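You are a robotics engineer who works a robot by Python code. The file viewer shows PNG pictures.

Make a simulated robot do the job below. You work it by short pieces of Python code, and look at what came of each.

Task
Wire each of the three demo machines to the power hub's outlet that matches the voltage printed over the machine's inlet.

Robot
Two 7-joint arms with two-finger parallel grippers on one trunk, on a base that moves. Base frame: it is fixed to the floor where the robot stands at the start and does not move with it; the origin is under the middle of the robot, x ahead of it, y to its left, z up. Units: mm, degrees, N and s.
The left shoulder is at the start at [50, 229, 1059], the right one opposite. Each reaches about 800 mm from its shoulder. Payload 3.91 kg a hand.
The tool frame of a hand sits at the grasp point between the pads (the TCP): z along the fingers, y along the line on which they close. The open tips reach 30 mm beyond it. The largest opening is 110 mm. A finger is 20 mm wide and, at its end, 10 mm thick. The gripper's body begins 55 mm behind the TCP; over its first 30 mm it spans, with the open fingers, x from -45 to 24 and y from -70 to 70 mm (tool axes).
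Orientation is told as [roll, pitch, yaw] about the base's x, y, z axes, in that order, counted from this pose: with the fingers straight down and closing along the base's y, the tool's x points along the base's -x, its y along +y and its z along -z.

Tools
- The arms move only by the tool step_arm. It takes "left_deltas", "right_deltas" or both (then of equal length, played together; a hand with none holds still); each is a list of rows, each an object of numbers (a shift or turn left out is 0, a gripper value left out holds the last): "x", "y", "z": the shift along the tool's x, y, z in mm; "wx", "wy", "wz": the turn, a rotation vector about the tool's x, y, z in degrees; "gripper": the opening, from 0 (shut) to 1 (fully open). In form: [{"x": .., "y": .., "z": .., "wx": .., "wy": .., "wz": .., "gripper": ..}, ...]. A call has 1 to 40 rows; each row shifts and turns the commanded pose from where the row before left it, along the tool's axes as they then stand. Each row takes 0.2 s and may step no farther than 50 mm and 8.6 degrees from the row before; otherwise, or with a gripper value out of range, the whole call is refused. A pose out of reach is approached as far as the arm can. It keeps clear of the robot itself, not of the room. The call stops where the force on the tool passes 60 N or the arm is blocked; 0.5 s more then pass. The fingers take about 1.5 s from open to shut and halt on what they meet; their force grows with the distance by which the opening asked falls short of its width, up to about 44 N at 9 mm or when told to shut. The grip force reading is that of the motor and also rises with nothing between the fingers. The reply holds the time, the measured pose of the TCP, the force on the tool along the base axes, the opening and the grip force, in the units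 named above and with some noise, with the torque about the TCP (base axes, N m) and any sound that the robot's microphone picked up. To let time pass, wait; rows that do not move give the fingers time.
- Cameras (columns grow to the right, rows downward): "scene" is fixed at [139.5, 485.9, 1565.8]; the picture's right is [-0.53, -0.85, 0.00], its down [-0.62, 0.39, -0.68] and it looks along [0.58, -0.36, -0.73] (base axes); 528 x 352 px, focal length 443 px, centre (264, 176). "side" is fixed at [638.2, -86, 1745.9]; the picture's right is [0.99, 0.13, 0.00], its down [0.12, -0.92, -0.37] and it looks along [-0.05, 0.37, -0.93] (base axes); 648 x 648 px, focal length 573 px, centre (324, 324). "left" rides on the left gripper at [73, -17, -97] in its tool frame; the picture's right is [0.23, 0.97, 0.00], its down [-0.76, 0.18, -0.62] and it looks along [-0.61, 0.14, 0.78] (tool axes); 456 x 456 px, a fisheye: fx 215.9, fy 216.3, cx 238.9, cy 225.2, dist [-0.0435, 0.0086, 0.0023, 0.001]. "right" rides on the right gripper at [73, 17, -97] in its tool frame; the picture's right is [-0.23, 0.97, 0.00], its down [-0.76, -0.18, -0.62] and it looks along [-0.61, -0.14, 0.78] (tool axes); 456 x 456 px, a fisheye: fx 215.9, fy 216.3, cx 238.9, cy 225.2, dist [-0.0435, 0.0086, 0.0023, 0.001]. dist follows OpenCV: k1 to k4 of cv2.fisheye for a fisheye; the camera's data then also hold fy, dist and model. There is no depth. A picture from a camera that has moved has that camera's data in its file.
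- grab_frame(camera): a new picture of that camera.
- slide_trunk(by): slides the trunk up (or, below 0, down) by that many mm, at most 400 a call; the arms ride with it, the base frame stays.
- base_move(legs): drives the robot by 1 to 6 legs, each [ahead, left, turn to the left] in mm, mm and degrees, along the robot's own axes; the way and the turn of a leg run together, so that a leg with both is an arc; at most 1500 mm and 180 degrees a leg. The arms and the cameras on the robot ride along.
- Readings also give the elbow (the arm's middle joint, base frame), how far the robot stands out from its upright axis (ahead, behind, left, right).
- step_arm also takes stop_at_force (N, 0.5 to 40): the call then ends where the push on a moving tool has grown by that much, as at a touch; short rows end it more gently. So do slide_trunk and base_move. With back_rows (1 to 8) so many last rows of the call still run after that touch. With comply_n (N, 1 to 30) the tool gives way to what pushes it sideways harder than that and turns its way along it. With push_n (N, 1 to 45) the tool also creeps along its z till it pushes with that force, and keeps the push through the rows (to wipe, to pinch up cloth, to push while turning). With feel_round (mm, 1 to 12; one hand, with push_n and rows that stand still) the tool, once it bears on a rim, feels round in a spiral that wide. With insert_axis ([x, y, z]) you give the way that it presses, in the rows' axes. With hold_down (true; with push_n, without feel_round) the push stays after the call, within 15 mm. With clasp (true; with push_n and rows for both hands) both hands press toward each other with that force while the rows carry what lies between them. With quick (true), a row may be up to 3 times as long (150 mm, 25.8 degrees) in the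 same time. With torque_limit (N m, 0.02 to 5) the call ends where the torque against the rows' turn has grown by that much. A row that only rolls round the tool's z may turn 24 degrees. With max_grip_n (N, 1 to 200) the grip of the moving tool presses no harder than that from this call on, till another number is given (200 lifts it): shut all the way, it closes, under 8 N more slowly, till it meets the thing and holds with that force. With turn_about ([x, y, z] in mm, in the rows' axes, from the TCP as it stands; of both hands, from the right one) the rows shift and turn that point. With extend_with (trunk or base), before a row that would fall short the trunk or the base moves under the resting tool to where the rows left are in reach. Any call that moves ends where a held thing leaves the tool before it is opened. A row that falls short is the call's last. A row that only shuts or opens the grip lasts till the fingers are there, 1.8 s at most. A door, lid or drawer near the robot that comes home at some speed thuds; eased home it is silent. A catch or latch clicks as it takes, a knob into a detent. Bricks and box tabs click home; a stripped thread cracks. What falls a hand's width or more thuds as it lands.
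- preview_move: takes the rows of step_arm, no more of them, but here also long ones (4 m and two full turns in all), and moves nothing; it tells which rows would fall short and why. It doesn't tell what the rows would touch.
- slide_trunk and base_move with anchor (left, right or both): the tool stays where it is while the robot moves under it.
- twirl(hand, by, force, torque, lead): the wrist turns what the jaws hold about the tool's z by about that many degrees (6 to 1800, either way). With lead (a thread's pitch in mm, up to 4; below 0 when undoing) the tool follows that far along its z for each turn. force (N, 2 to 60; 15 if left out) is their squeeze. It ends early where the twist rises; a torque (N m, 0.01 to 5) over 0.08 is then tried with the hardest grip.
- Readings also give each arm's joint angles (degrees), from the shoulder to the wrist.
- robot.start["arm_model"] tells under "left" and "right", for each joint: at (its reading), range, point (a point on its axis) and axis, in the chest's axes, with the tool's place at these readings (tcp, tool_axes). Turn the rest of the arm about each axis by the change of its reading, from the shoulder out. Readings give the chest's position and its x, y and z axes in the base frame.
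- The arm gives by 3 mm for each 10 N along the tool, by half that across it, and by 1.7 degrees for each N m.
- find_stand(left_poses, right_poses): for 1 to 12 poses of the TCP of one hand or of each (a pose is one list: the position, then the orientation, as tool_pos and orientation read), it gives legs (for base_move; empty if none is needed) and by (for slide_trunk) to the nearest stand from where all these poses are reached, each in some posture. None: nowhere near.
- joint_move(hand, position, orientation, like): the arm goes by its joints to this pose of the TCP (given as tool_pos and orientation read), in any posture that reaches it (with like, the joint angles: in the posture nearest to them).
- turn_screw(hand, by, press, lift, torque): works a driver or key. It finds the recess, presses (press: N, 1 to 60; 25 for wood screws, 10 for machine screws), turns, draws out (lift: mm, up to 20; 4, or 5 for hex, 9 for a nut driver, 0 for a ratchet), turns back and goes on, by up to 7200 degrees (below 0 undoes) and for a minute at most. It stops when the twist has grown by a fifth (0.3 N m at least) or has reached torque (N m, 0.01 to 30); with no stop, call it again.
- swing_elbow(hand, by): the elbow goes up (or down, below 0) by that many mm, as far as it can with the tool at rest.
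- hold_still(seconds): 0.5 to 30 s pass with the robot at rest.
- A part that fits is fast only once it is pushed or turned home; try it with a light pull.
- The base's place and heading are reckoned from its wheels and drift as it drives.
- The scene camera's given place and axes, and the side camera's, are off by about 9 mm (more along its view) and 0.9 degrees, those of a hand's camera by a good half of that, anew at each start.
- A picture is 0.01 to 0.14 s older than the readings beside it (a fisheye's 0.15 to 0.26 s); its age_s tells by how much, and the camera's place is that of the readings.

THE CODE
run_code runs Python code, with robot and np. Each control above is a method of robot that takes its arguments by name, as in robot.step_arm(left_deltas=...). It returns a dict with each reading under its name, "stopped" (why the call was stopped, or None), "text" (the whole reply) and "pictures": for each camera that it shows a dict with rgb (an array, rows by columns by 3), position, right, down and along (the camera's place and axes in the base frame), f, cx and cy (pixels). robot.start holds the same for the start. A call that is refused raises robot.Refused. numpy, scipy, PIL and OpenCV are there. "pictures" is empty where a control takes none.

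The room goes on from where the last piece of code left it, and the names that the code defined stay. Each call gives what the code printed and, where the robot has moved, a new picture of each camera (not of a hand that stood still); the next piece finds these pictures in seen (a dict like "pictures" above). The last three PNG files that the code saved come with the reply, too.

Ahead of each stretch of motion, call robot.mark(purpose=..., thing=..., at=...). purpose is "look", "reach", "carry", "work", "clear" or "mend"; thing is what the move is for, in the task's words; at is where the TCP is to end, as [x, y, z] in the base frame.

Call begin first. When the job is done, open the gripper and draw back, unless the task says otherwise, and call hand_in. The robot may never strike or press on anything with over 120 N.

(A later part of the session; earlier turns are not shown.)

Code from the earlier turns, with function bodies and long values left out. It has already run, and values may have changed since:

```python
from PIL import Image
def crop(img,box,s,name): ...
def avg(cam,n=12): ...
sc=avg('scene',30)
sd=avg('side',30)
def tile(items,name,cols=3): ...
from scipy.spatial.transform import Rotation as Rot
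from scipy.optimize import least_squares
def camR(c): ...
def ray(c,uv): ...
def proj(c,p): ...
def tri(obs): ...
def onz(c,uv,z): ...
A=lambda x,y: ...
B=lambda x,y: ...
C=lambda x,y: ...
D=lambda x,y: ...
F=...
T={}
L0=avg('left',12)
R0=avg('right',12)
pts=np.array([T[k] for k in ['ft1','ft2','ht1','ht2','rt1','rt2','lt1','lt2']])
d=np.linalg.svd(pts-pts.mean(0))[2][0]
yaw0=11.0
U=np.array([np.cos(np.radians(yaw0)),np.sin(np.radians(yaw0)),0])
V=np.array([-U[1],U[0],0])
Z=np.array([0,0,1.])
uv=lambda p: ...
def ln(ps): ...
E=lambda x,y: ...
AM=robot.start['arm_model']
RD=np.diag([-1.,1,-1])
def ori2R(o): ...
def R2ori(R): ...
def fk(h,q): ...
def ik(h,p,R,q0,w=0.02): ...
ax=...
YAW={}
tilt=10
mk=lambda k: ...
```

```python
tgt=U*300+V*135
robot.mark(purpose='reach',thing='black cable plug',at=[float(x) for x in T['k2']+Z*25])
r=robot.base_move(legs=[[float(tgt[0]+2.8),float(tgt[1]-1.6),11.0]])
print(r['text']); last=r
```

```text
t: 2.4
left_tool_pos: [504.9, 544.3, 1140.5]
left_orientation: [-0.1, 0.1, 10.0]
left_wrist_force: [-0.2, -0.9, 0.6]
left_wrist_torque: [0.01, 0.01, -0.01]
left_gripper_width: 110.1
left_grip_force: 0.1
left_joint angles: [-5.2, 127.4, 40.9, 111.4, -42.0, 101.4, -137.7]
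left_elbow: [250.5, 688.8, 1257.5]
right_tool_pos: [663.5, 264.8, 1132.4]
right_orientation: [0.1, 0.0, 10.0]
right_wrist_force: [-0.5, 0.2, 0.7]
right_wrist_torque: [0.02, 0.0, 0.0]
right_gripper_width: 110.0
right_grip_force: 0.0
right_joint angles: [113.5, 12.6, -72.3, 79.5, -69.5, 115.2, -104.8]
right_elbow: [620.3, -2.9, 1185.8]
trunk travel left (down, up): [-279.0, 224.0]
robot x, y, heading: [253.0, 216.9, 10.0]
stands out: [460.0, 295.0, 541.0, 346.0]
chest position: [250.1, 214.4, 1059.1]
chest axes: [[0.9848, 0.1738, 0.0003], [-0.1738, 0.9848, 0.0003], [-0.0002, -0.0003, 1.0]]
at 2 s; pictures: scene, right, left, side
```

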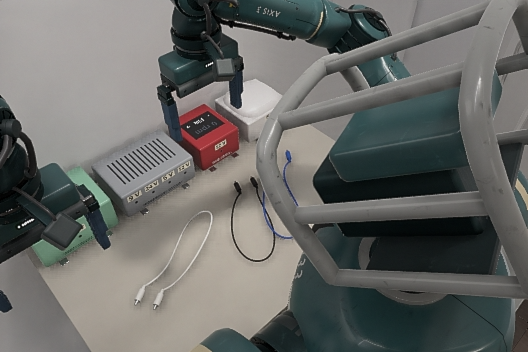

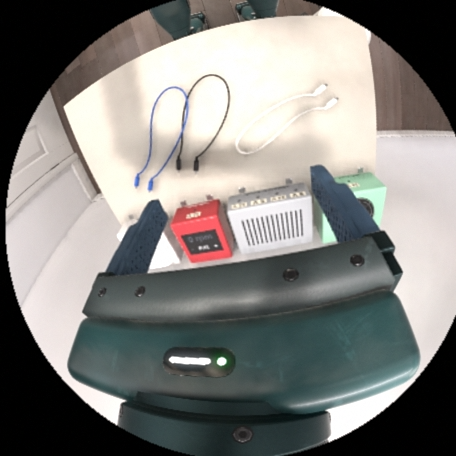

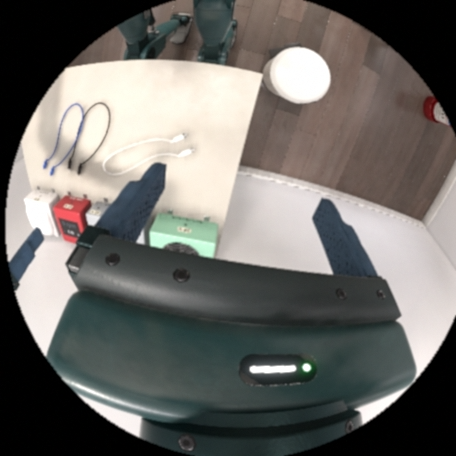

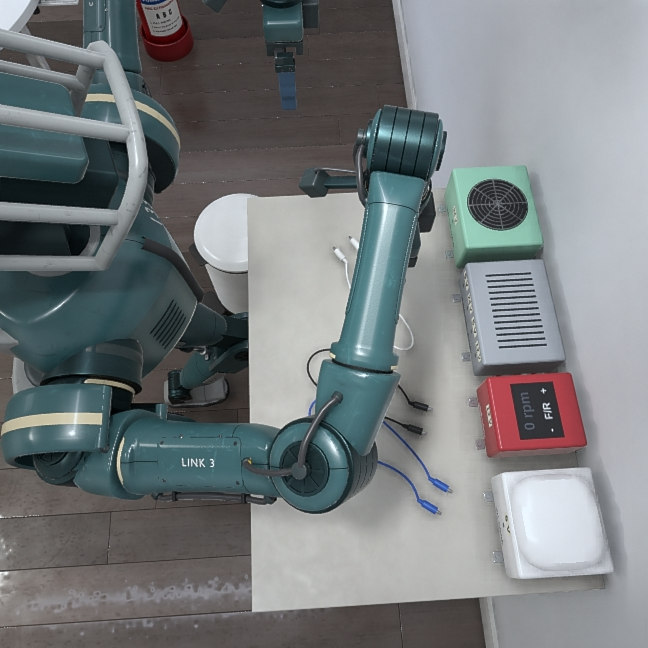

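```python
VIEWS={}
def snap(h,name,n=10):
    rs=[robot.grab_frame(camera=h) for i in range(n)]
    fr=[r['pictures'][h] for r in rs]
    d=dict(fr[-1]); d['f32']=np.mean([f['rgb'].astype(np.float32) for f in fr[1:]],0); d['rgb']=d['f32'].round().astype(np.uint8)
    for k in ['position','right','down','along']: d[k]=np.mean([f[k] for f in fr],0)
    d['hand']=h
    if h+'_tool_pos' in rs[0]:
        d['tp']=np.mean([r[h+'_tool_pos'] for r in rs],0)
        d['tR']=Rot.from_matrix([ori2R(r[h+'_orientation']) for r in rs]).mean().as_matrix()
        d['w']=np.mean([r[h+'_gripper_width'] for r in rs])
        print(name,'tcp',d['tp'],'sd',np.std([r[h+'_tool_pos'] for r in rs],0),R2ori(d['tR']),'w',round(d['w'],2),'cam in tool',d['tR'].T@(d['position']-d['tp']),'t',rs[-1]['t'])
    VIEWS[name]=d; return d
R1=snap('right','R1');L1=snap('left','L1')
print(R1['tR'].T@camR(R1)); print(ori2R(robot.start['right_orientation']).T@camR(R0))
from PIL import ImageDraw
def show(c,box,s,name,pts=None):
    im=Image.fromarray(c['rgb']).crop(box);im=im.resize((int(im.width*s),int(im.height*s)),Image.BICUBIC)
    dr=ImageDraw.Draw(im)
    for k,p in (pts or {}).items():
        q=(proj(c,p)-box[:2])*s;dr.ellipse([q[0]-2,q[1]-2,q[0]+2,q[1]+2],fill=(255,0,255));dr.text((q[0]+4,q[1]-12),k,fill=(255,0,255))
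    im.save(name)
show(R1,(110,60,390,270),5,'a.png',T);show(L1,(20,90,240,260),6,'b.png',T)
```

```text
Traceback (most recent call last):
  File "code7", line 16, in <module>
    print(R1['tR'].T@camR(R1)); print(ori2R(robot.start['right_orientation']).T@camR(R0))
          ~~^^^^^^
KeyError: 'tR'
at 2 s; pictures: none, as the robot has not moved
```

```python
rs=[robot.grab_frame(camera='right') for i in range(6)]
print(rs[0].keys(),rs[0]['text'])
for r in rs: print(r['pictures']['right']['position'],r['pictures']['right']['along']*100)
for h,c in [('right',R1),('left',L1)]:
    Rt=ori2R(last[h+'_orientation']);print(Rt.T@(c['position']-last[h+'_tool_pos']));print(100*Rt.T@camR(c))
for h,c in [('right',R0),('left',L0)]:
    Rt=ori2R(robot.start[h+'_orientation']);print(Rt.T@(c['position']-robot.start[h+'_tool_pos']));print(100*Rt.T@camR(c))
from PIL import ImageDraw
def show(c,box,s,name,pts=None):
    im=Image.fromarray(c['rgb']).crop(box);im=im.resize((int(im.width*s),int(im.height*s)),Image.BICUBIC)
    dr=ImageDraw.Draw(im)
    for k,p in (pts or {}).items():
        q=(proj(c,p)-box[:2])*s;dr.ellipse([q[0]-2,q[1]-2,q[0]+2,q[1]+2],fill=(255,0,255));dr.text((q[0]+4,q[1]-12),k,fill=(255,0,255))
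    im.save(name)
show(R1,(110,60,390,270),5,'a.png',T);show(L1,(20,90,240,260),6,'b.png',T)
```

```text
dict_keys(['stopped', 'text', 'taken', 'pictures']) taken
[ 589.9  267.3 1228.2] [ 62.37  -3.35 -78.1 ]
[ 589.9  267.3 1228.2] [ 62.37  -3.35 -78.1 ]
[ 589.9  267.3 1228.2] [ 62.37  -3.35 -78.1 ]
[ 589.9  267.3 1228.2] [ 62.37  -3.35 -78.1 ]
[ 589.9  267.3 1228.2] [ 62.37  -3.35 -78.1 ]
[ 589.9  267.3 1228.2] [ 62.37  -3.35 -78.1 ]
[ 72.05  15.41 -95.77]
[[-22.7  -76.05 -60.84]
 [ 97.39 -17.66 -14.27]
 [  0.11 -62.49  78.07]]
[ 72.53 -16.65 -97.24]
[[ 22.64 -76.09 -60.81]
 [ 97.4   17.64  14.2 ]
 [ -0.08 -62.44  78.11]]
[ 73.37  17.9  -96.97]
[[-22.87 -75.97 -60.88]
 [ 97.35 -17.97 -14.14]
 [ -0.2  -62.5   78.06]]
[ 71.9 -16.1 -98. ]
[[ 22.52 -76.18 -60.74]
 [ 97.43  17.59  14.06]
 [ -0.02 -62.35  78.18]]
at 2 s; pictures: a.png, b.png
```

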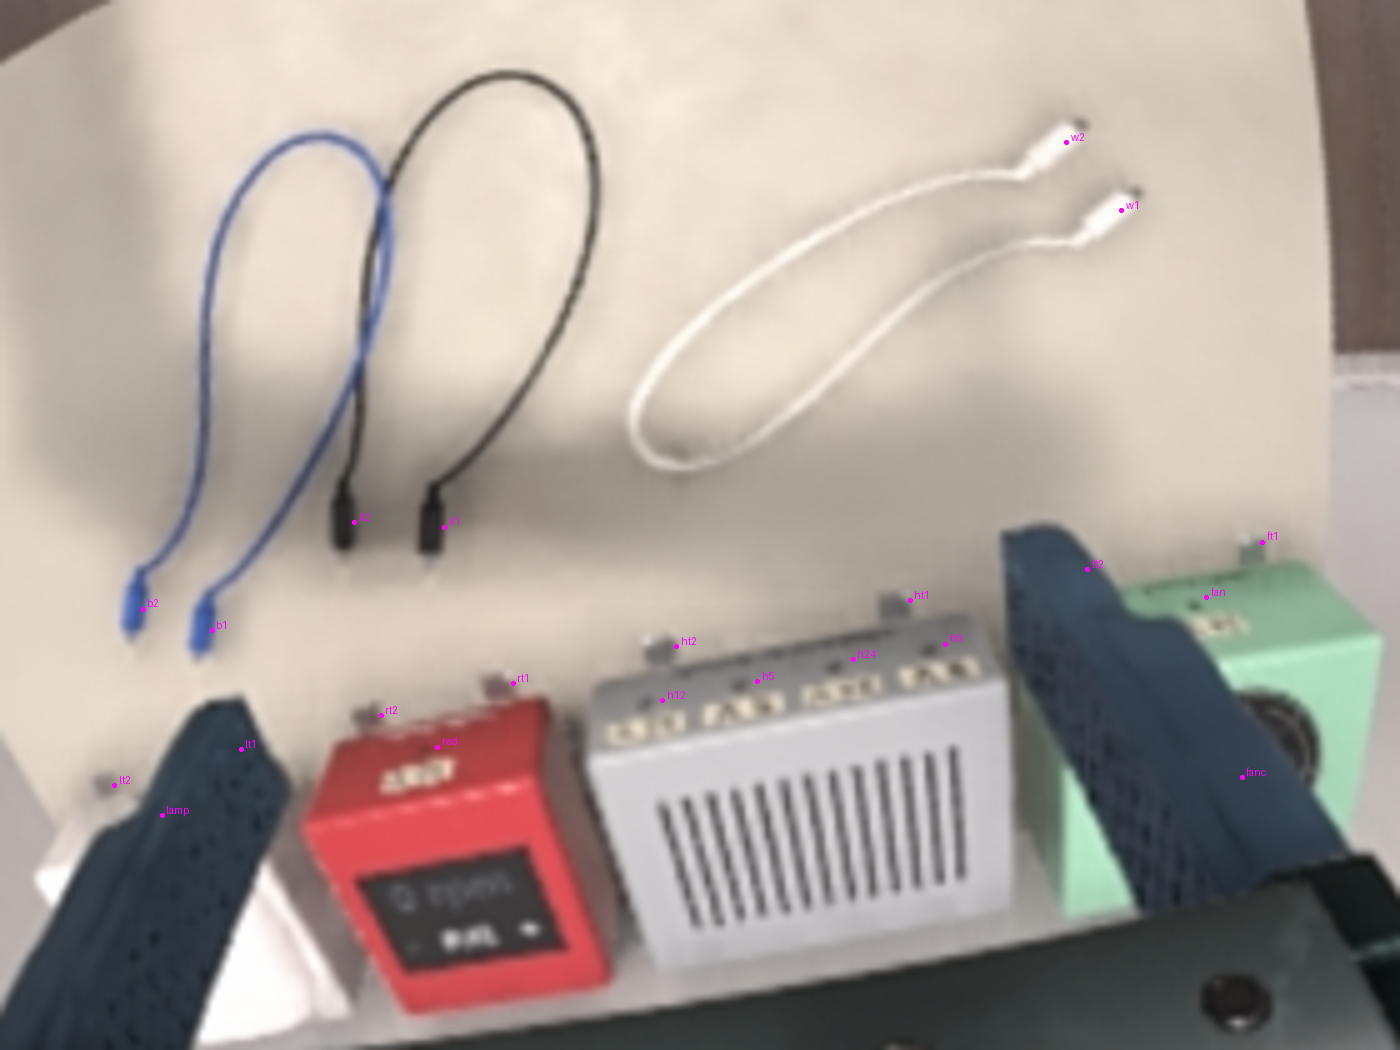

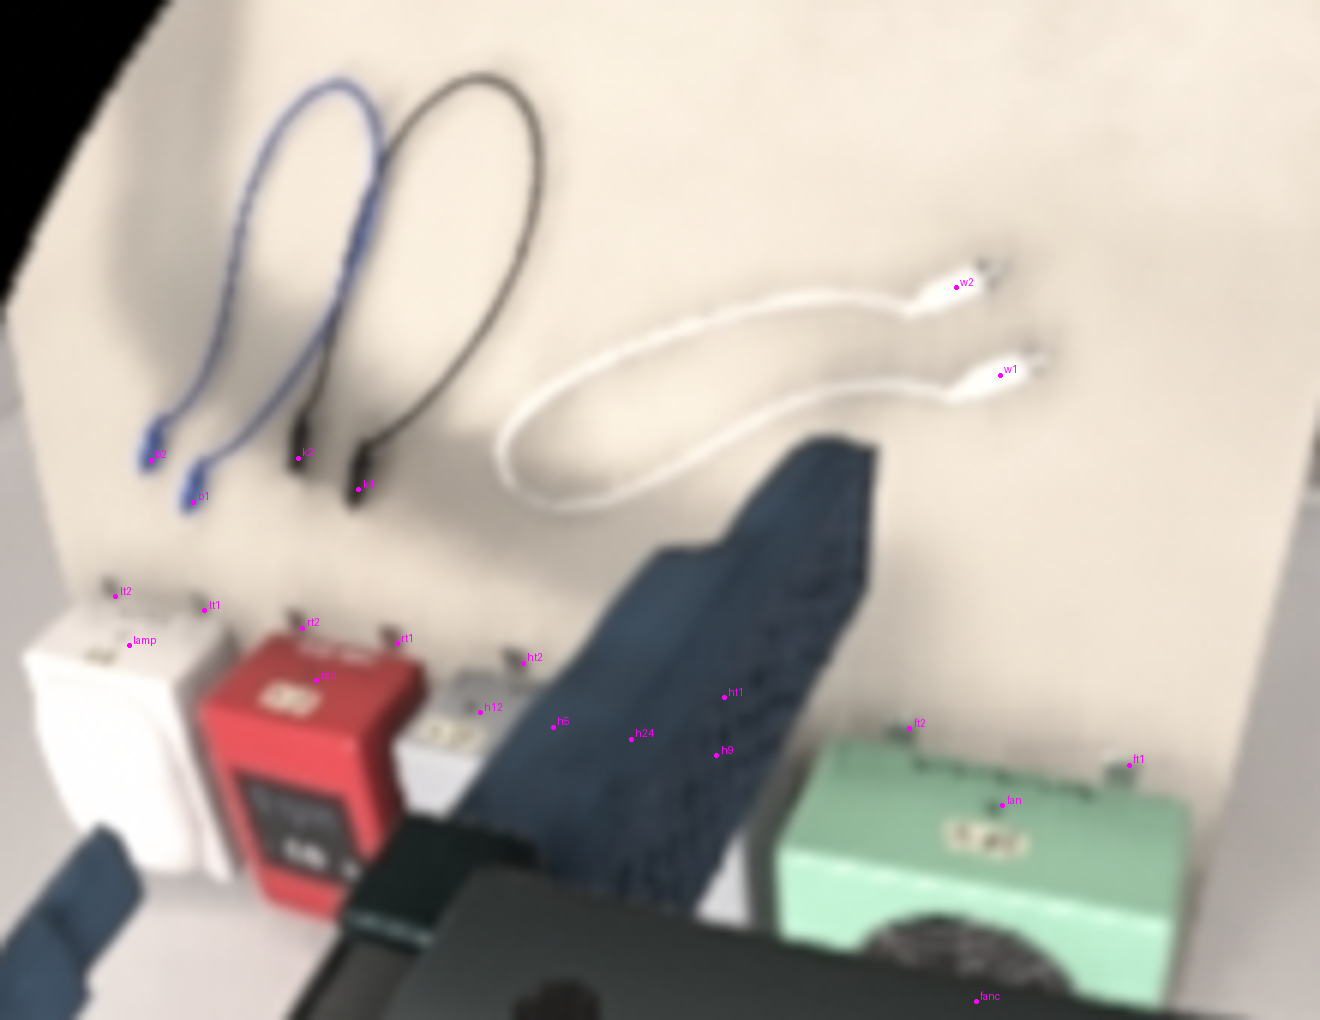

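```python
def mount(h):
    s=1 if h=='right' else -1
    p=np.array([73.,17.*s,-97.]);al=np.array([-.6081,-.1416*s,.7811]);al/=np.linalg.norm(al)
    ri=np.array([-17.*s,73,0]);ri/=np.linalg.norm(ri);dn=np.cross(al,ri)
    return p,np.array([ri,dn,al]).T
def toolpose(c,h):
    p,M=mount(h);R=camR(c)@M.T;return np.array(c['position'])-R@p,R
def cur(h):
    return toolpose(robot.grab_frame(camera=h)['pictures'][h],h)
def snap(h,name,n=12):
    fr=[robot.grab_frame(camera=h)['pictures'][h] for i in range(n)]
    d=dict(fr[-1]); d['f32']=np.mean([f['rgb'].astype(np.float32) for f in fr[1:]],0); d['rgb']=d['f32'].round().astype(np.uint8)
    d['hand']=h;d['tp'],d['tR']=toolpose(d,h);d['w']=last[h+'_gripper_width']
    print(name,'tcp',d['tp'],R2ori(d['tR']),'w',d['w'])
    VIEWS[name]=d;return d
for nm,c,h in [('R0',R0,'right'),('R1',R1,'right'),('L0',L0,'left'),('L1',L1,'left')]:
    c['hand']=h;c['tp'],c['tR']=toolpose(c,h);c['w']=110.;VIEWS[nm]=c;print(nm,c['tp'],R2ori(c['tR']))
def torows(p,R,poses,grips=None):
    rows=[]
    for i,(p1,R1_) in enumerate(poses):
        d=R.T@(p1-p);w=np.degrees(Rot.from_matrix(R.T@R1_).as_rotvec())
        row=dict(zip(['x','y','z','wx','wy','wz'],[float(a) for a in np.r_[d,w]]))
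        if grips is not None and grips[i] is not None: row['gripper']=float(grips[i])
        rows.append(row);p,R=p1,R1_
    return rows
p,R=cur('right')
for tilt in [0,6]:
    ps=[]
    for k in ['b2','lamp','b1','h5','k2','red','k1','h12']:
        Rk=ori2R([0,-tilt,YAW.get(k,11)]);ps.append((T[k]-Rk[:,2]*26-(U*17 if k not in YAW else 0),Rk))
    print(tilt,robot.preview_move(right_deltas=torows(p,R,ps))['text'])
    c=np.array(last['chest position']);Rb=np.array(last['chest axes']).T;q=np.array([83,37,-93,102,-107,83,-92.])
    for (pp,RR) in ps:
        q,e=ik('right',Rb.T@(pp-c),Rb.T@RR,q);print(q.round(0),round(e,1))
```

```text
R0 [ 415.51  -22.27 1131.43] [ 0.1   0.03 -0.11]
R1 [ 664.77  263.28 1131.22] [ 0.03 -0.02  9.99]
L0 [ 308.41  281.38 1140.51] [-0.    0.07 -0.09]
L1 [ 505.29  544.76 1140.75] [-0.06  0.11  9.98]
0 every row is in reach
[  82.   53.  -90.   89.  -95.   84. -110.] 0.0
[  85.   40.  -88.   58.  -92.   87. -163.] 0.0
[  82.   46.  -89.   84.  -95.   84. -110.] 0.0
[  85.    1.  -89.   46.  -94.   88. -136.] 0.0
[  81.   39.  -89.   93.  -97.   86. -105.] 0.0
[  85.   25.  -88.   63.  -94.   88. -143.] 0.0
[  81.   32.  -89.   87.  -97.   86. -105.] 0.0
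[  85.    8.  -88.   53.  -95.   88. -137.] 0.0
6 every row is in reach
[  82.   54.  -92.   95. -101.   81. -105.] 0.0
[  85.   45.  -89.   67.  -95.   81. -158.] 0.0
[  81.   48.  -89.   90. -102.   83. -105.] 0.0
[  85.    5.  -89.   56.  -99.   84. -129.] 0.0
[  81.   40.  -90.   98. -103.   85. -100.] 0.0
[  84.   29.  -88.   71.  -99.   84. -138.] 0.0
[  80.   33.  -89.   93. -104.   86. -101.] 0.0
[  84.   12.  -87.   62. -101.   85. -131.] 0.0
at 2 s; pictures: scene, side
```

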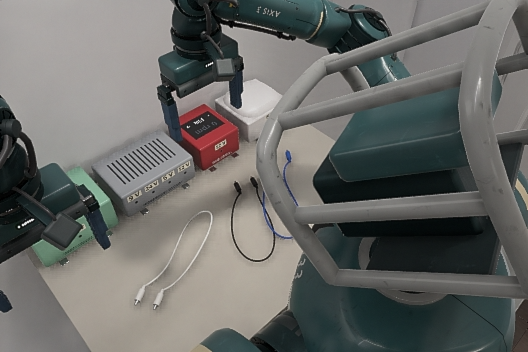

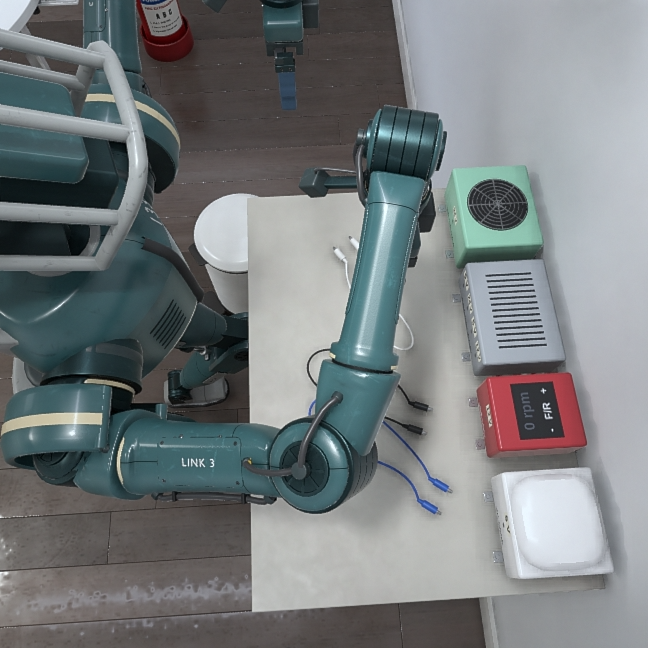

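```python
from math import comb
def dirv(y): return np.array([np.cos(np.radians(y)),np.sin(np.radians(y)),0])
def bez(cp,s):
    n=len(cp)-1;return sum(comb(n,i)*(1-s)**(n-i)*s**i*np.asarray(cp[i],float) for i in range(n+1))
def meas(h):
    p,R=cur(h);return (p+np.array(last[h+'_tool_pos']))/2,Rot.from_matrix([R,ori2R(last[h+'_orientation'])]).mean().as_matrix()
CMD={h:meas(h) for h in ['left','right']}
def plan(h,p1,R1_,via=(),step=38,astep=7.5,nmin=2,start=None):
    p0,R0_=start or CMD[h];cp=[p0,*via,p1];rv=Rot.from_matrix(R1_@R0_.T).as_rotvec()
    ss=np.linspace(0,1,201);pp=np.array([bez(cp,s) for s in ss]);al=np.r_[0,np.cumsum(np.linalg.norm(np.diff(pp,axis=0),axis=1))]
    n=int(max(nmin,np.ceil(1.3*al[-1]/step),np.ceil(1.3*np.degrees(np.linalg.norm(rv))/astep)))
    out=[]
    for t in np.arange(1,n+1)/n:
        e=0.4*t+0.6*(3*t*t-2*t**3);s=np.interp(e*al[-1],al,ss) if al[-1]>1e-6 else e
        out.append((bez(cp,s),Rot.from_rotvec(rv*e).as_matrix()@R0_))
    return out
def brief(r,h):
    print('t',r['t'],'stopped',r['stopped'],'pos',r[h+'_tool_pos'],r[h+'_orientation'],'F',r[h+'_wrist_force'],'M',r[h+'_wrist_torque'],'w',r[h+'_gripper_width'],'gf',r[h+'_grip_force'],'q',r[h+'_joint angles'],'chest',r['chest position'])
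    for l in r['text'].split('\n'):
        if not any(l.startswith(x) for x in ['t:','left_tool','right_tool','left_ori','right_ori','left_wrist_force:','right_wrist_force:','left_wrist_torque:','right_wrist_torque:','left_grip','right_grip','left_joint','right_joint','left_elbow','right_elbow','trunk travel','robot x','stands out','chest ']): print('  >',l)
def run(h,poses,grips=None,**kw):
    global last
    r=robot.step_arm(**{h+'_deltas':torows(*CMD[h],poses,grips)},**kw);last=r;brief(r,h)
    CMD[h]=poses[-1] if not (r['stopped'] or 'push_n' in kw or 'comply_n' in kw) else meas(h)
    print('cmd',CMD[h][0],'cam-based',cur(h)[0]);return r
def mark(pu,th,at): robot.mark(purpose=pu,thing=th,at=[float(x) for x in at])
g=T['b2']-V*4-dirv(-23)*5;g[2]=804
mark('reach','blue cable plug',g)
ps=plan('right',g+Z*60,ori2R([0,0,-23]),via=[g+Z*220])
r=run('right',ps,[max(32/110,1-(i+1)/8*(1-32/110)) for i in range(len(ps))])
R2=snap('right','R2');show(R2,(90,40,390,290),4.5,'a.png',T)
```

```text
t 6.3 stopped None pos [792.2, 0.4, 863.5] [-0.3, 0.0, -23.0] F [0.5, -0.1, 0.2] M [0.03, 0.04, -0.04] w 32.1 gf 0.0 q [100.3, 53.7, -105.2, 91.9, -84.2, 83.2, -109.9] chest [252.2, 215.0, 1058.8]
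  > right joints allow a turn about the tool's z of: [280.0, -60.0]
cmd [792.54   2.08 864.  ] cam-based [793.12   1.93 864.5 ]
R2 tcp [793.12   1.93 864.5 ] [ -0.12   0.11 -22.99] w 32.1
at 6 s; pictures: scene, right, side, a.png
```

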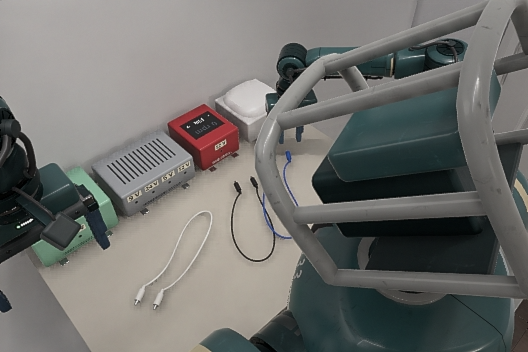

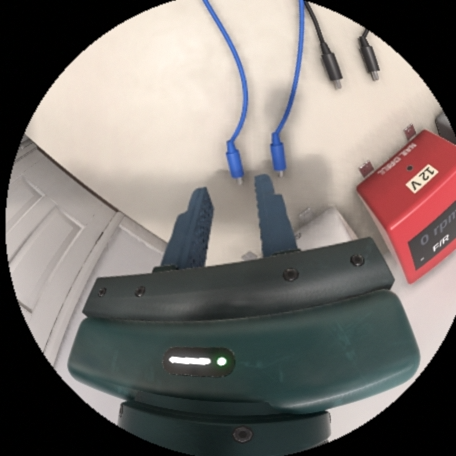

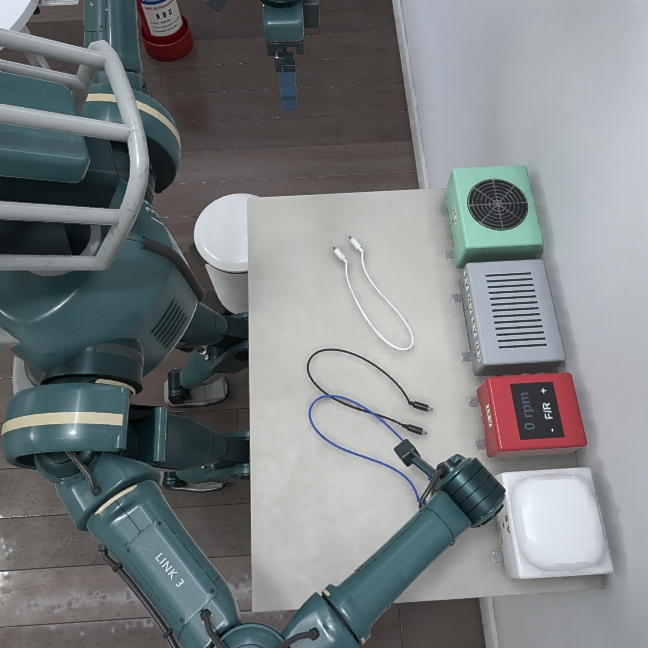

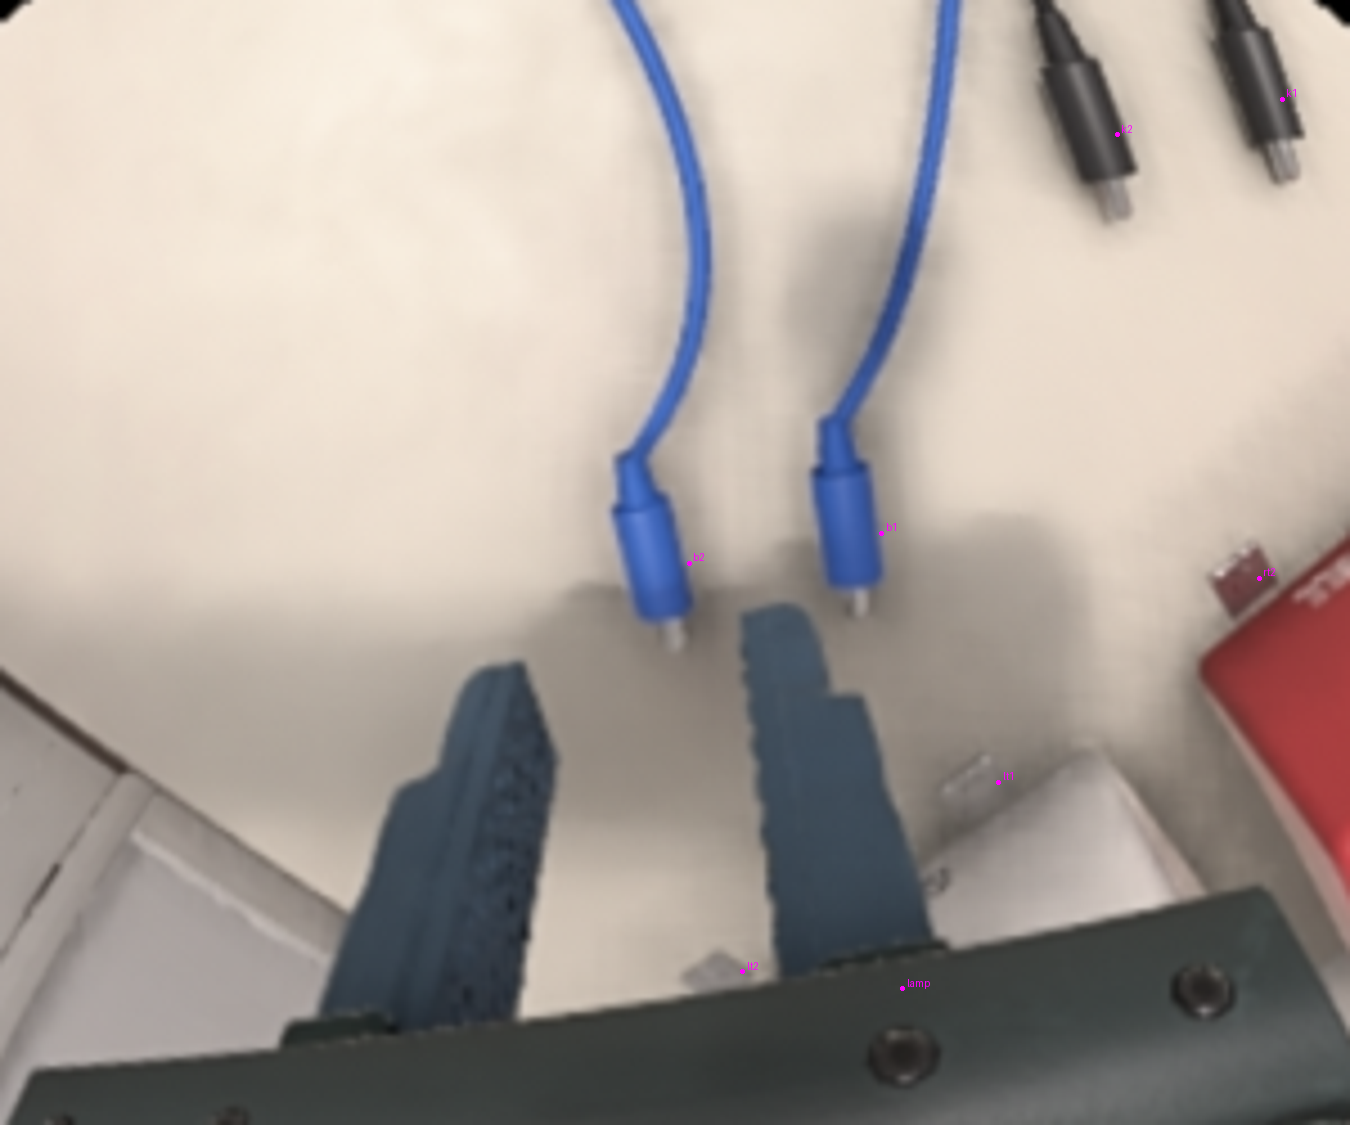

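```python
def fpts(c):
    return {f'{sx:+d}{sy:+d}':c['tp']+c['tR']@np.array([10*sx,c['w']/2*sy,30]) for sx in (1,-1) for sy in (1,-1)}
show(R1,(120,155,360,255),6,'a.png',fpts(R1));show(R2,(170,120,310,250),9,'b.png',fpts(R2))
show(R2,(300,20,456,220),6,'c.png')
```

```text
at 6 s; pictures: a.png, b.png, c.png
```

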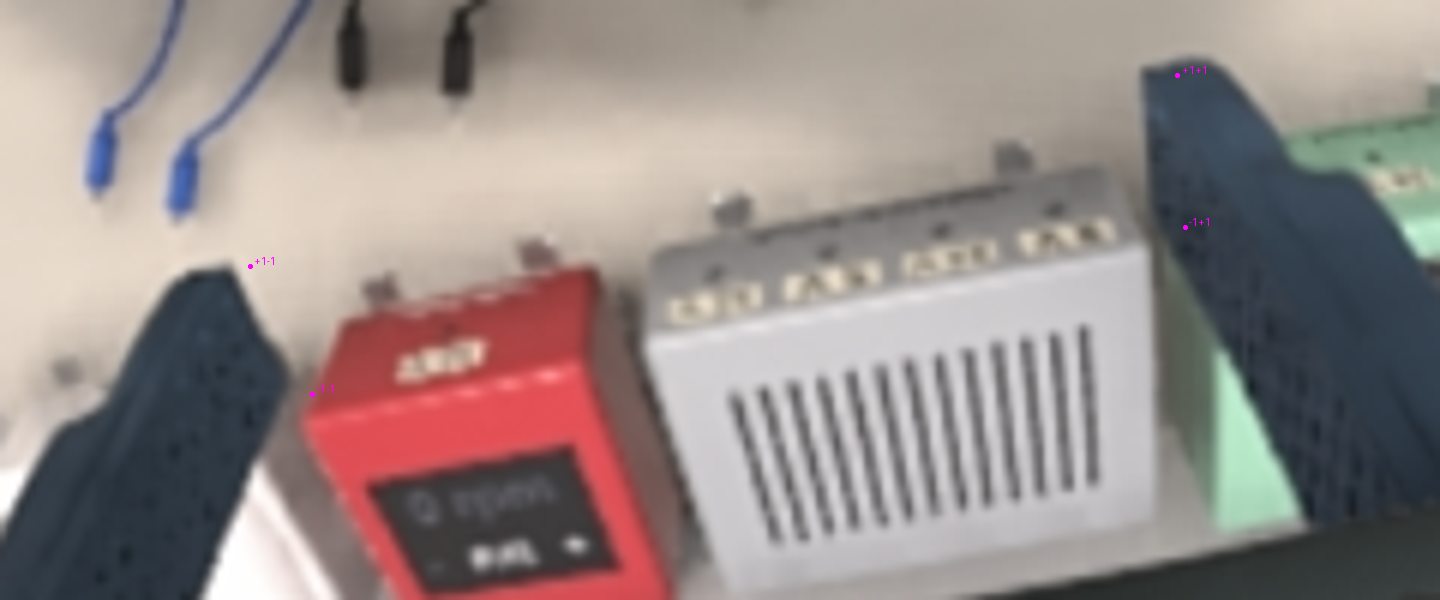

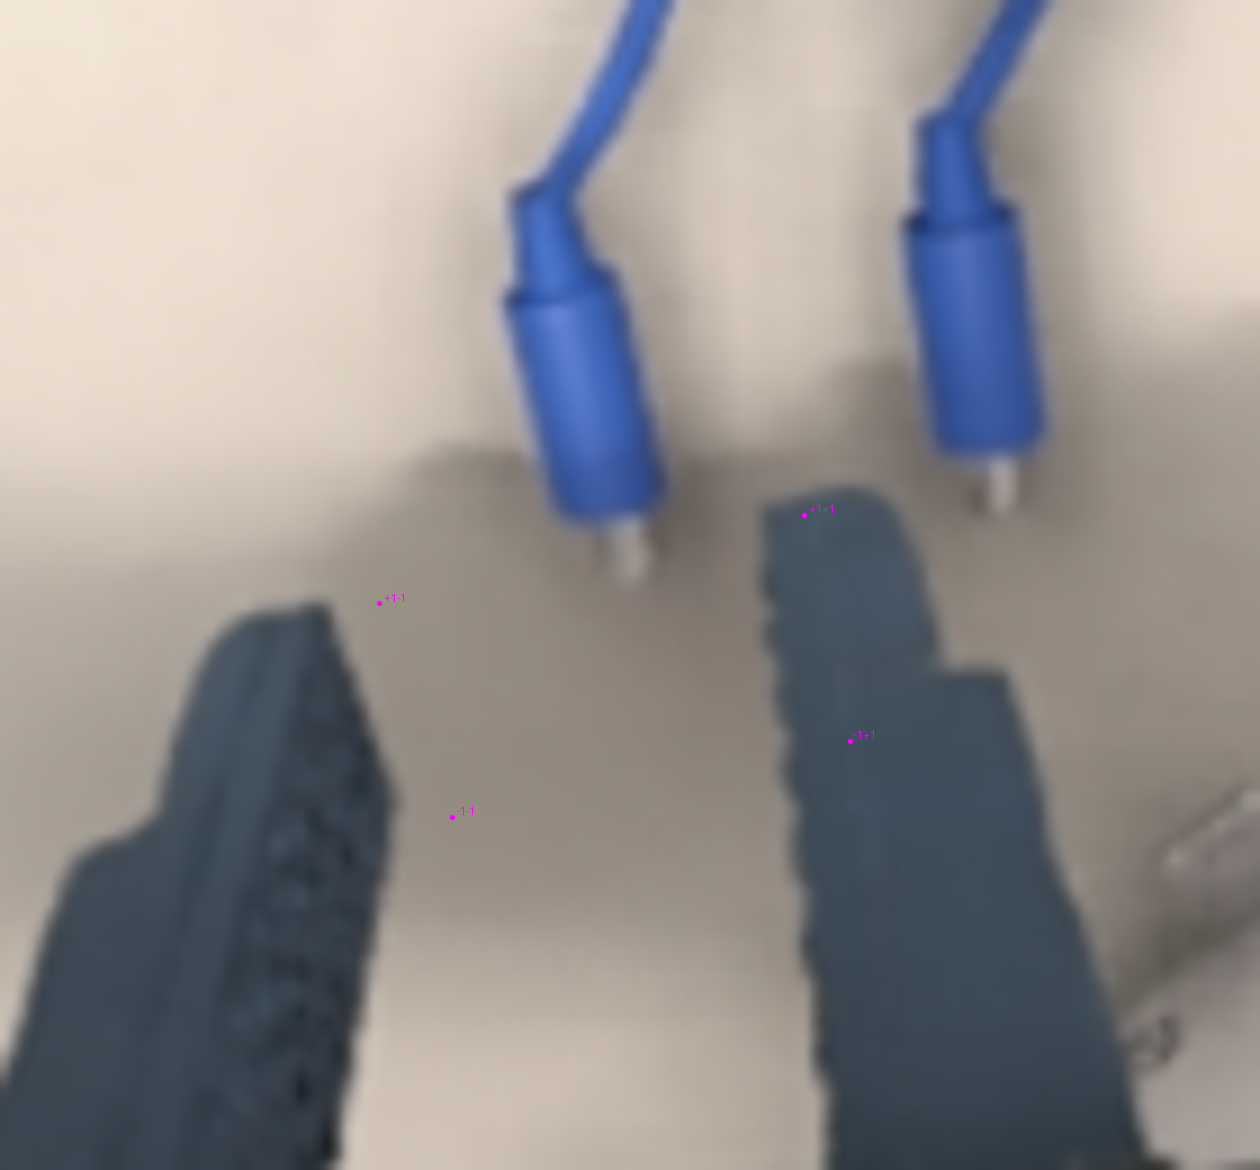

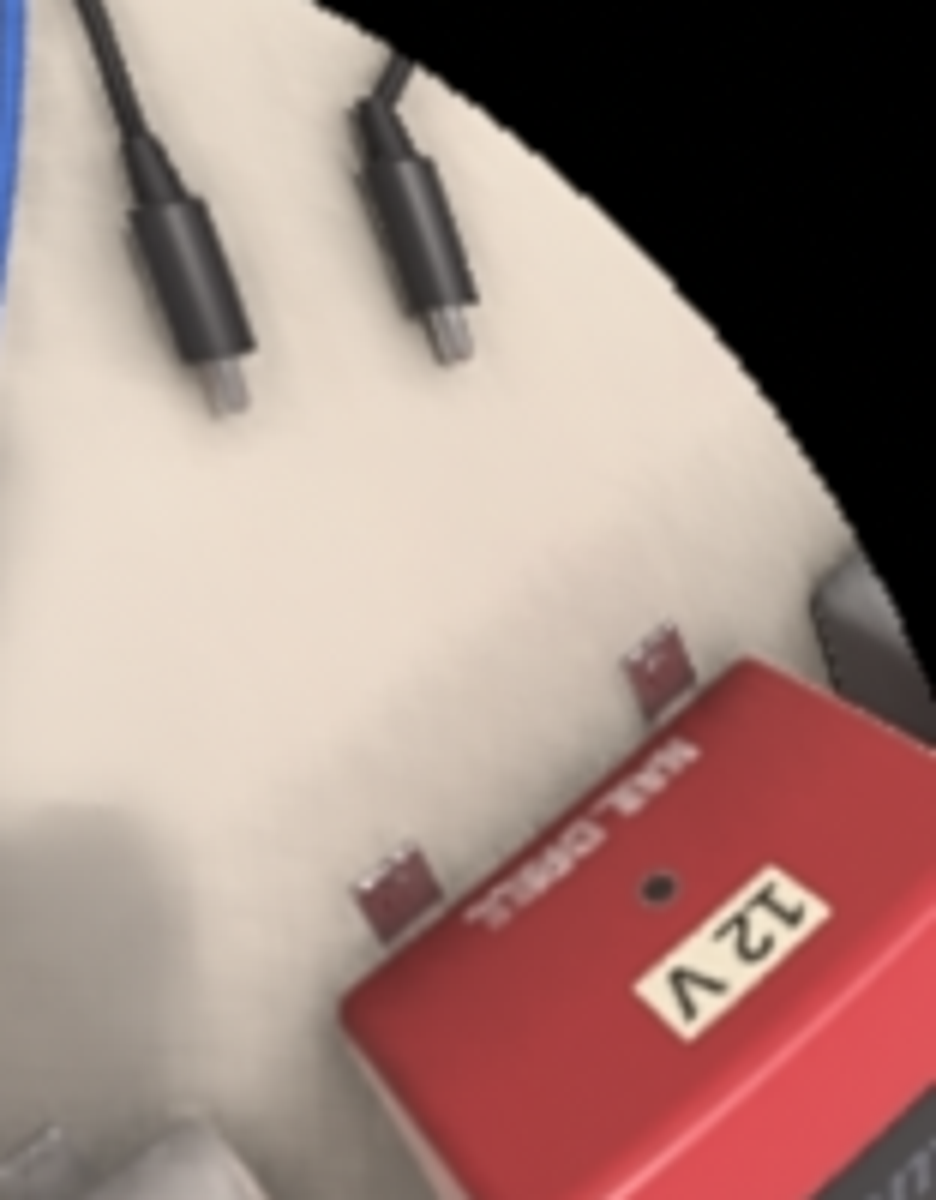

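```python
VIEWS['sc']=sc;VIEWS['sd']=sd
OBS=[];FOBS=[]
def add(view,box,s,d,sig=0.5):
    for k,(x,y) in d.items():
        OBS[:]=[o for o in OBS if not(o[0]==view and o[1]==k)]
        OBS.append((view,k,np.array([box[0]+x/s,box[1]+y/s]),sig))
def addf(view,box,s,d):
    for k,(x,y) in d.items(): FOBS.append((view,k,np.array([box[0]+x/s,box[1]+y/s])))
for k,(a,b) in F.items():
    add('sc',(0,0),1,{k:a},.35);add('sd',(0,0),1,{k:b},.35 if k not in('h24','red') else 1.)
add('R1',(120,155),6,{'b2':(101,162),'b1':(182,185),'k2':(352,58),'k1':(458,64),'rt2':(381,291),'rt1':(538,255),'ht2':(731,210),'ht1':(1012,157),'h12':(715,273),'h5':(827,252),'h24':(941,231),'h9':(1056,209),'fan':(1373,156),'red':(450,329),'lt2':(66,371)})
add('R1',(110,60),5,{'w2':(1056,143),'w1':(1112,211),'ft1':(1251,549)})
add('L1',(20,90),6,{'b2':(151,449),'b1':(194,491),'k2':(298,449),'k1':(356,481),'w2':(955,289),'w1':(1000,376),'rt1':(391,638),'rt2':(296,621),'ht2':(515,660),'fan':(993,807),'ft1':(1120,772),'h12':(470,707)},.6)
add('R2',(170,120),9,{'b2':(586,392),'b1':(976,328)},.4)
add('R2',(300,20),6,{'k2':(191,283),'k1':(417,238),'rt1':(659,670),'rt2':(397,893),'red':(658,890)},.4)
add('R2',(90,40),4.5,{'lt2':(720,975)},1.)
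addf('R1',(120,155),6,{(1,-1):(232,264),(-1,-1):(290,378),(1,1):(1142,67),(-1,1):(1150,210)})
addf('R2',(170,120),9,{(1,-1):(328,599),(-1,-1):(398,795),(1,1):(759,503)})
def rv(x): return Rot.from_rotvec(np.radians(x)).as_matrix()
SOCK=['fan','h9','h24','h5','h12','red','lamp'];TABS=['ft1','ft2','ht1','ht2','rt1','rt2','lt1','lt2']
MT={'left':np.zeros(6),'right':np.zeros(6)}
def hcam(c,mt=None,dv=np.zeros(6),tp=None,tR=None):
    h=c['hand'];mt=MT[h] if mt is None else mt;p,M=mount(h)
    tp=(c['tp'] if tp is None else tp)+dv[:3];tR=rv(dv[3:])@(c['tR'] if tR is None else tR)
    d={k:c[k] for k in ['f','fy','cx','cy','dist','model','rgb','hand','w']};Rc=tR@rv(mt[3:])@M
    d.update(position=tp+tR@(p+mt[:3]),right=Rc[:,0],down=Rc[:,1],along=Rc[:,2],tp=tp,tR=tR);return d
EXTRA=[]
def ba(verbose=True):
    global PT,CAM,GEO
    vs=sorted({o[0] for o in OBS});ks=sorted({o[1] for o in OBS})
    x0=np.r_[np.zeros(12),[9.5,30,0,773,33,888,11],np.zeros(6*len(vs)),np.concatenate([T[k] for k in ks])]
    def unp(x):
        mt={'left':x[:6],'right':x[6:12]};g=x[12:19];dv={v:x[19+6*i:25+6*i] for i,v in enumerate(vs)};o=19+6*len(vs)
        pt={k:x[o+3*i:o+3*i+3] for i,k in enumerate(ks)};cams={}
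        for v in vs:
            c=VIEWS[v]
            if 'hand' in c: cams[v]=hcam(c,mt[c['hand']],dv[v])
            else:
                Rc=rv(dv[v][3:])@camR(c);cams[v]=dict(c,position=c['position']+dv[v][:3],right=Rc[:,0],down=Rc[:,1],along=Rc[:,2])
        return mt,g,dv,pt,cams
    grp={v:[o for o in OBS if o[0]==v] for v in vs}
    def f(x):
        mt,g,dv,pt,cams=unp(x);r=[]
        for v in vs:
            os=grp[v];r.append(((proj(cams[v],np.array([pt[o[1]] for o in os]))-np.array([o[2] for o in os]))/np.array([o[3] for o in os])[:,None]).ravel())
        for v,(sx,sy),q in FOBS:
            c=VIEWS[v];cc=hcam(c,mt[c['hand']],tp=np.zeros(3),tR=np.eye(3));r.append((proj(cc,np.array([sx*g[0],sy*(c['w']/2+g[2]),g[1]]))-q)/(.35 if sx>0 else .7))
        for h in mt: r.append(mt[h]/[3,3,3,.4,.4,.4])
        r.append((g[:3]-[9.7,30,0])/[.5,.7,.5])
        for v in vs: r.append(dv[v]/([.5]*3+[.08]*3 if 'hand' in VIEWS[v] else [7]*3+[.7]*3))
        r.append([(pt[k][2]-g[3]-1.5)/.4 for k in TABS]);r.append([(pt[k][2]-g[3]-6)/.5 for k in ks if k[0] in 'kbw' and k[1] in '12'])
        r.append([(pt[k][2]-g[3]-g[4])/.4 for k in SOCK]);r.append([(pt[k]@dirv(g[6])-g[5])/.4 for k in SOCK])
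        for e in EXTRA: r.append(e(pt,g))
        return np.concatenate(r)
    s=least_squares(f,x0,loss='soft_l1',f_scale=2,max_nfev=25);mt,GEO,dv,PT,CAM=unp(s.x);MT.update(mt)
    sg=np.sqrt(np.diag(np.linalg.inv(s.jac.T@s.jac)))
    print('rms',np.sqrt(np.mean(s.fun**2)),'mt',mt,'\ngeo',GEO,'sd',sg[12:19])
    i=0
    for v in vs:
        for o in grp[v]:
            if np.abs(s.fun[i:i+2]).max()>2.5: print('  outlier',v,o[1],s.fun[i:i+2]*o[3])
            i+=2
    if verbose:
        for k in ks: print(k,PT[k],uv(PT[k]))
    print({v:dv[v][:3].round(1).tolist() for v in vs})
R2['tp']=(R2['tp']+np.array(last['right_tool_pos'])+CMD['right'][0])/3
ba()
c=CAM['R2'];G=lambda x,y:(170+x/9,120+y/9);zz=GEO[3]+6
for a in [(505,297),(556,512),(617,268),(668,490),(628,582),(542,190),(903,225),(937,448),(1018,207),(1047,435)]:
    print(a,c['tR'].T@(onz(c,G(*a),zz)-c['tp']))
```

```text
rms 0.4859583321288514 mt {'left': array([-0.77, -0.63, -1.4 ,  0.34, -0.13, -0.01]), 'right': array([-0.46,  4.58, -3.77,  0.14,  0.08,  0.31])} 
geo [  9.43  30.12   0.7  779.76  34.55 882.92  10.21] sd [0.19 0.68 0.23 1.51 0.63 1.06 0.18]
b1 [807.42  38.28 785.79] [ 799.88 -116.49  785.79]
b2 [790.91   2.9  785.72] [ 776.93 -148.07  785.72]
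fan [803.7  518.41 814.3 ] [887.85 355.53 814.3 ]
fanc [873.01 531.41 865.15] [958.37 355.07 865.15]
ft1 [787.77 567.24 781.17] [881.53 406.5  781.17]
ft2 [806.09 467.13 781.18] [880.41 304.74 781.18]
h12 [851.14 256.08 814.21] [884.37  88.97 814.21]
h24 [835.31 342.86 814.29] [885.39 177.17 814.29]
h5 [843.34 299.61 814.33] [885.01 133.18 814.33]
h9 [827.5  386.36 814.32] [886.01 221.37 814.32]
ht1 [822.1  376.41 781.25] [878.82 212.63 781.25]
ht2 [842.07 263.93 781.18] [876.96  98.4  781.18]
k1 [768.61 163.98 785.58] [785.78  14.31 785.58]
k2 [761.08 123.4  785.85] [770.64 -24.09 785.85]
lamp [899.35 -12.82 814.23] [ 880.38 -184.19  814.23]
lt1 [883.46  30.2  781.25] [ 873.   -138.92  781.25]
lt2 [900.08 -57.98 781.17] [ 872.48 -228.66  781.17]
red [870.21 149.23 814.47] [882.69 -19.55 814.47]
rt1 [856.56 183.72 781.4 ] [875.88  16.9  781.4 ]
rt2 [869.47 113.07 781.27] [875.07 -54.91 781.27]
w1 [627.3  465.16 786.01] [704.53 336.92 786.01]
w2 [599.36 438.63 785.9 ] [672.04 316.21 785.9 ]
{'L1': [0.0, -0.0, 0.0], 'R1': [-0.1, 0.1, -0.1], 'R2': [0.1, -0.1, 0.1], 'sc': [-7.3, -2.2, -7.5], 'sd': [-3.9, -4.2, -7.0]}
(505, 297) [14.05 -4.28 78.36]
(556, 512) [-9.89 -5.28 78.32]
(617, 268) [14.42  6.92 78.33]
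(668, 490) [-10.08   6.36  78.29]
(628, 582) [-19.5   -0.02  78.29]
(542, 190) [23.88  1.91 78.36]
(903, 225) [13.01 34.63 78.26]
(937, 448) [-11.2   33.93  78.22]
(1018, 207) [12.83 45.96 78.24]
(1047, 435) [-11.92  45.29  78.19]
at 6 s; pictures: none, as the robot has not moved
```

```python
T0=dict(T);T.update(PT)
g=PT['b2']-dirv(-24.5)*4;g[2]=811
mark('reach','blue cable plug',g)
r=run('right',plan('right',g+Z*9,ori2R([0,0,-24.5]),step=20))
def snap2(h,name):
    c=snap(h,name);c['tp']=(c['tp']+np.array(last[h+'_tool_pos'])+CMD[h][0])/3
    c['tR']=Rot.from_matrix([c['tR'],ori2R(last[h+'_orientation']),CMD[h][1]]).mean().as_matrix();return hcam(c)
R3=snap2('right','R3');show(R3,(170,120,320,250),9,'a.png',{**PT,**fpts(R3)});show(R3,(300,20,456,270),6,'b.png',PT)
```

```text
t 7.3 stopped None pos [787.3, 4.8, 819.0] [0.2, 0.0, -24.5] F [0.2, -0.1, -0.1] M [0.02, -0.02, -0.04] w 32.1 gf 0.1 q [96.6, 53.6, -108.2, 93.1, -86.6, 76.8, -107.0] chest [252.3, 215.0, 1058.7]
  > right joints allow a turn about the tool's z of: [280.0, -60.0]
cmd [787.27   4.56 820.  ] cam-based [786.62   4.39 818.46]
R3 tcp [786.62   4.39 818.46] [  0.25   0.13 -24.55] w 32.1
at 7 s; pictures: scene, right, side, a.png, b.png
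```

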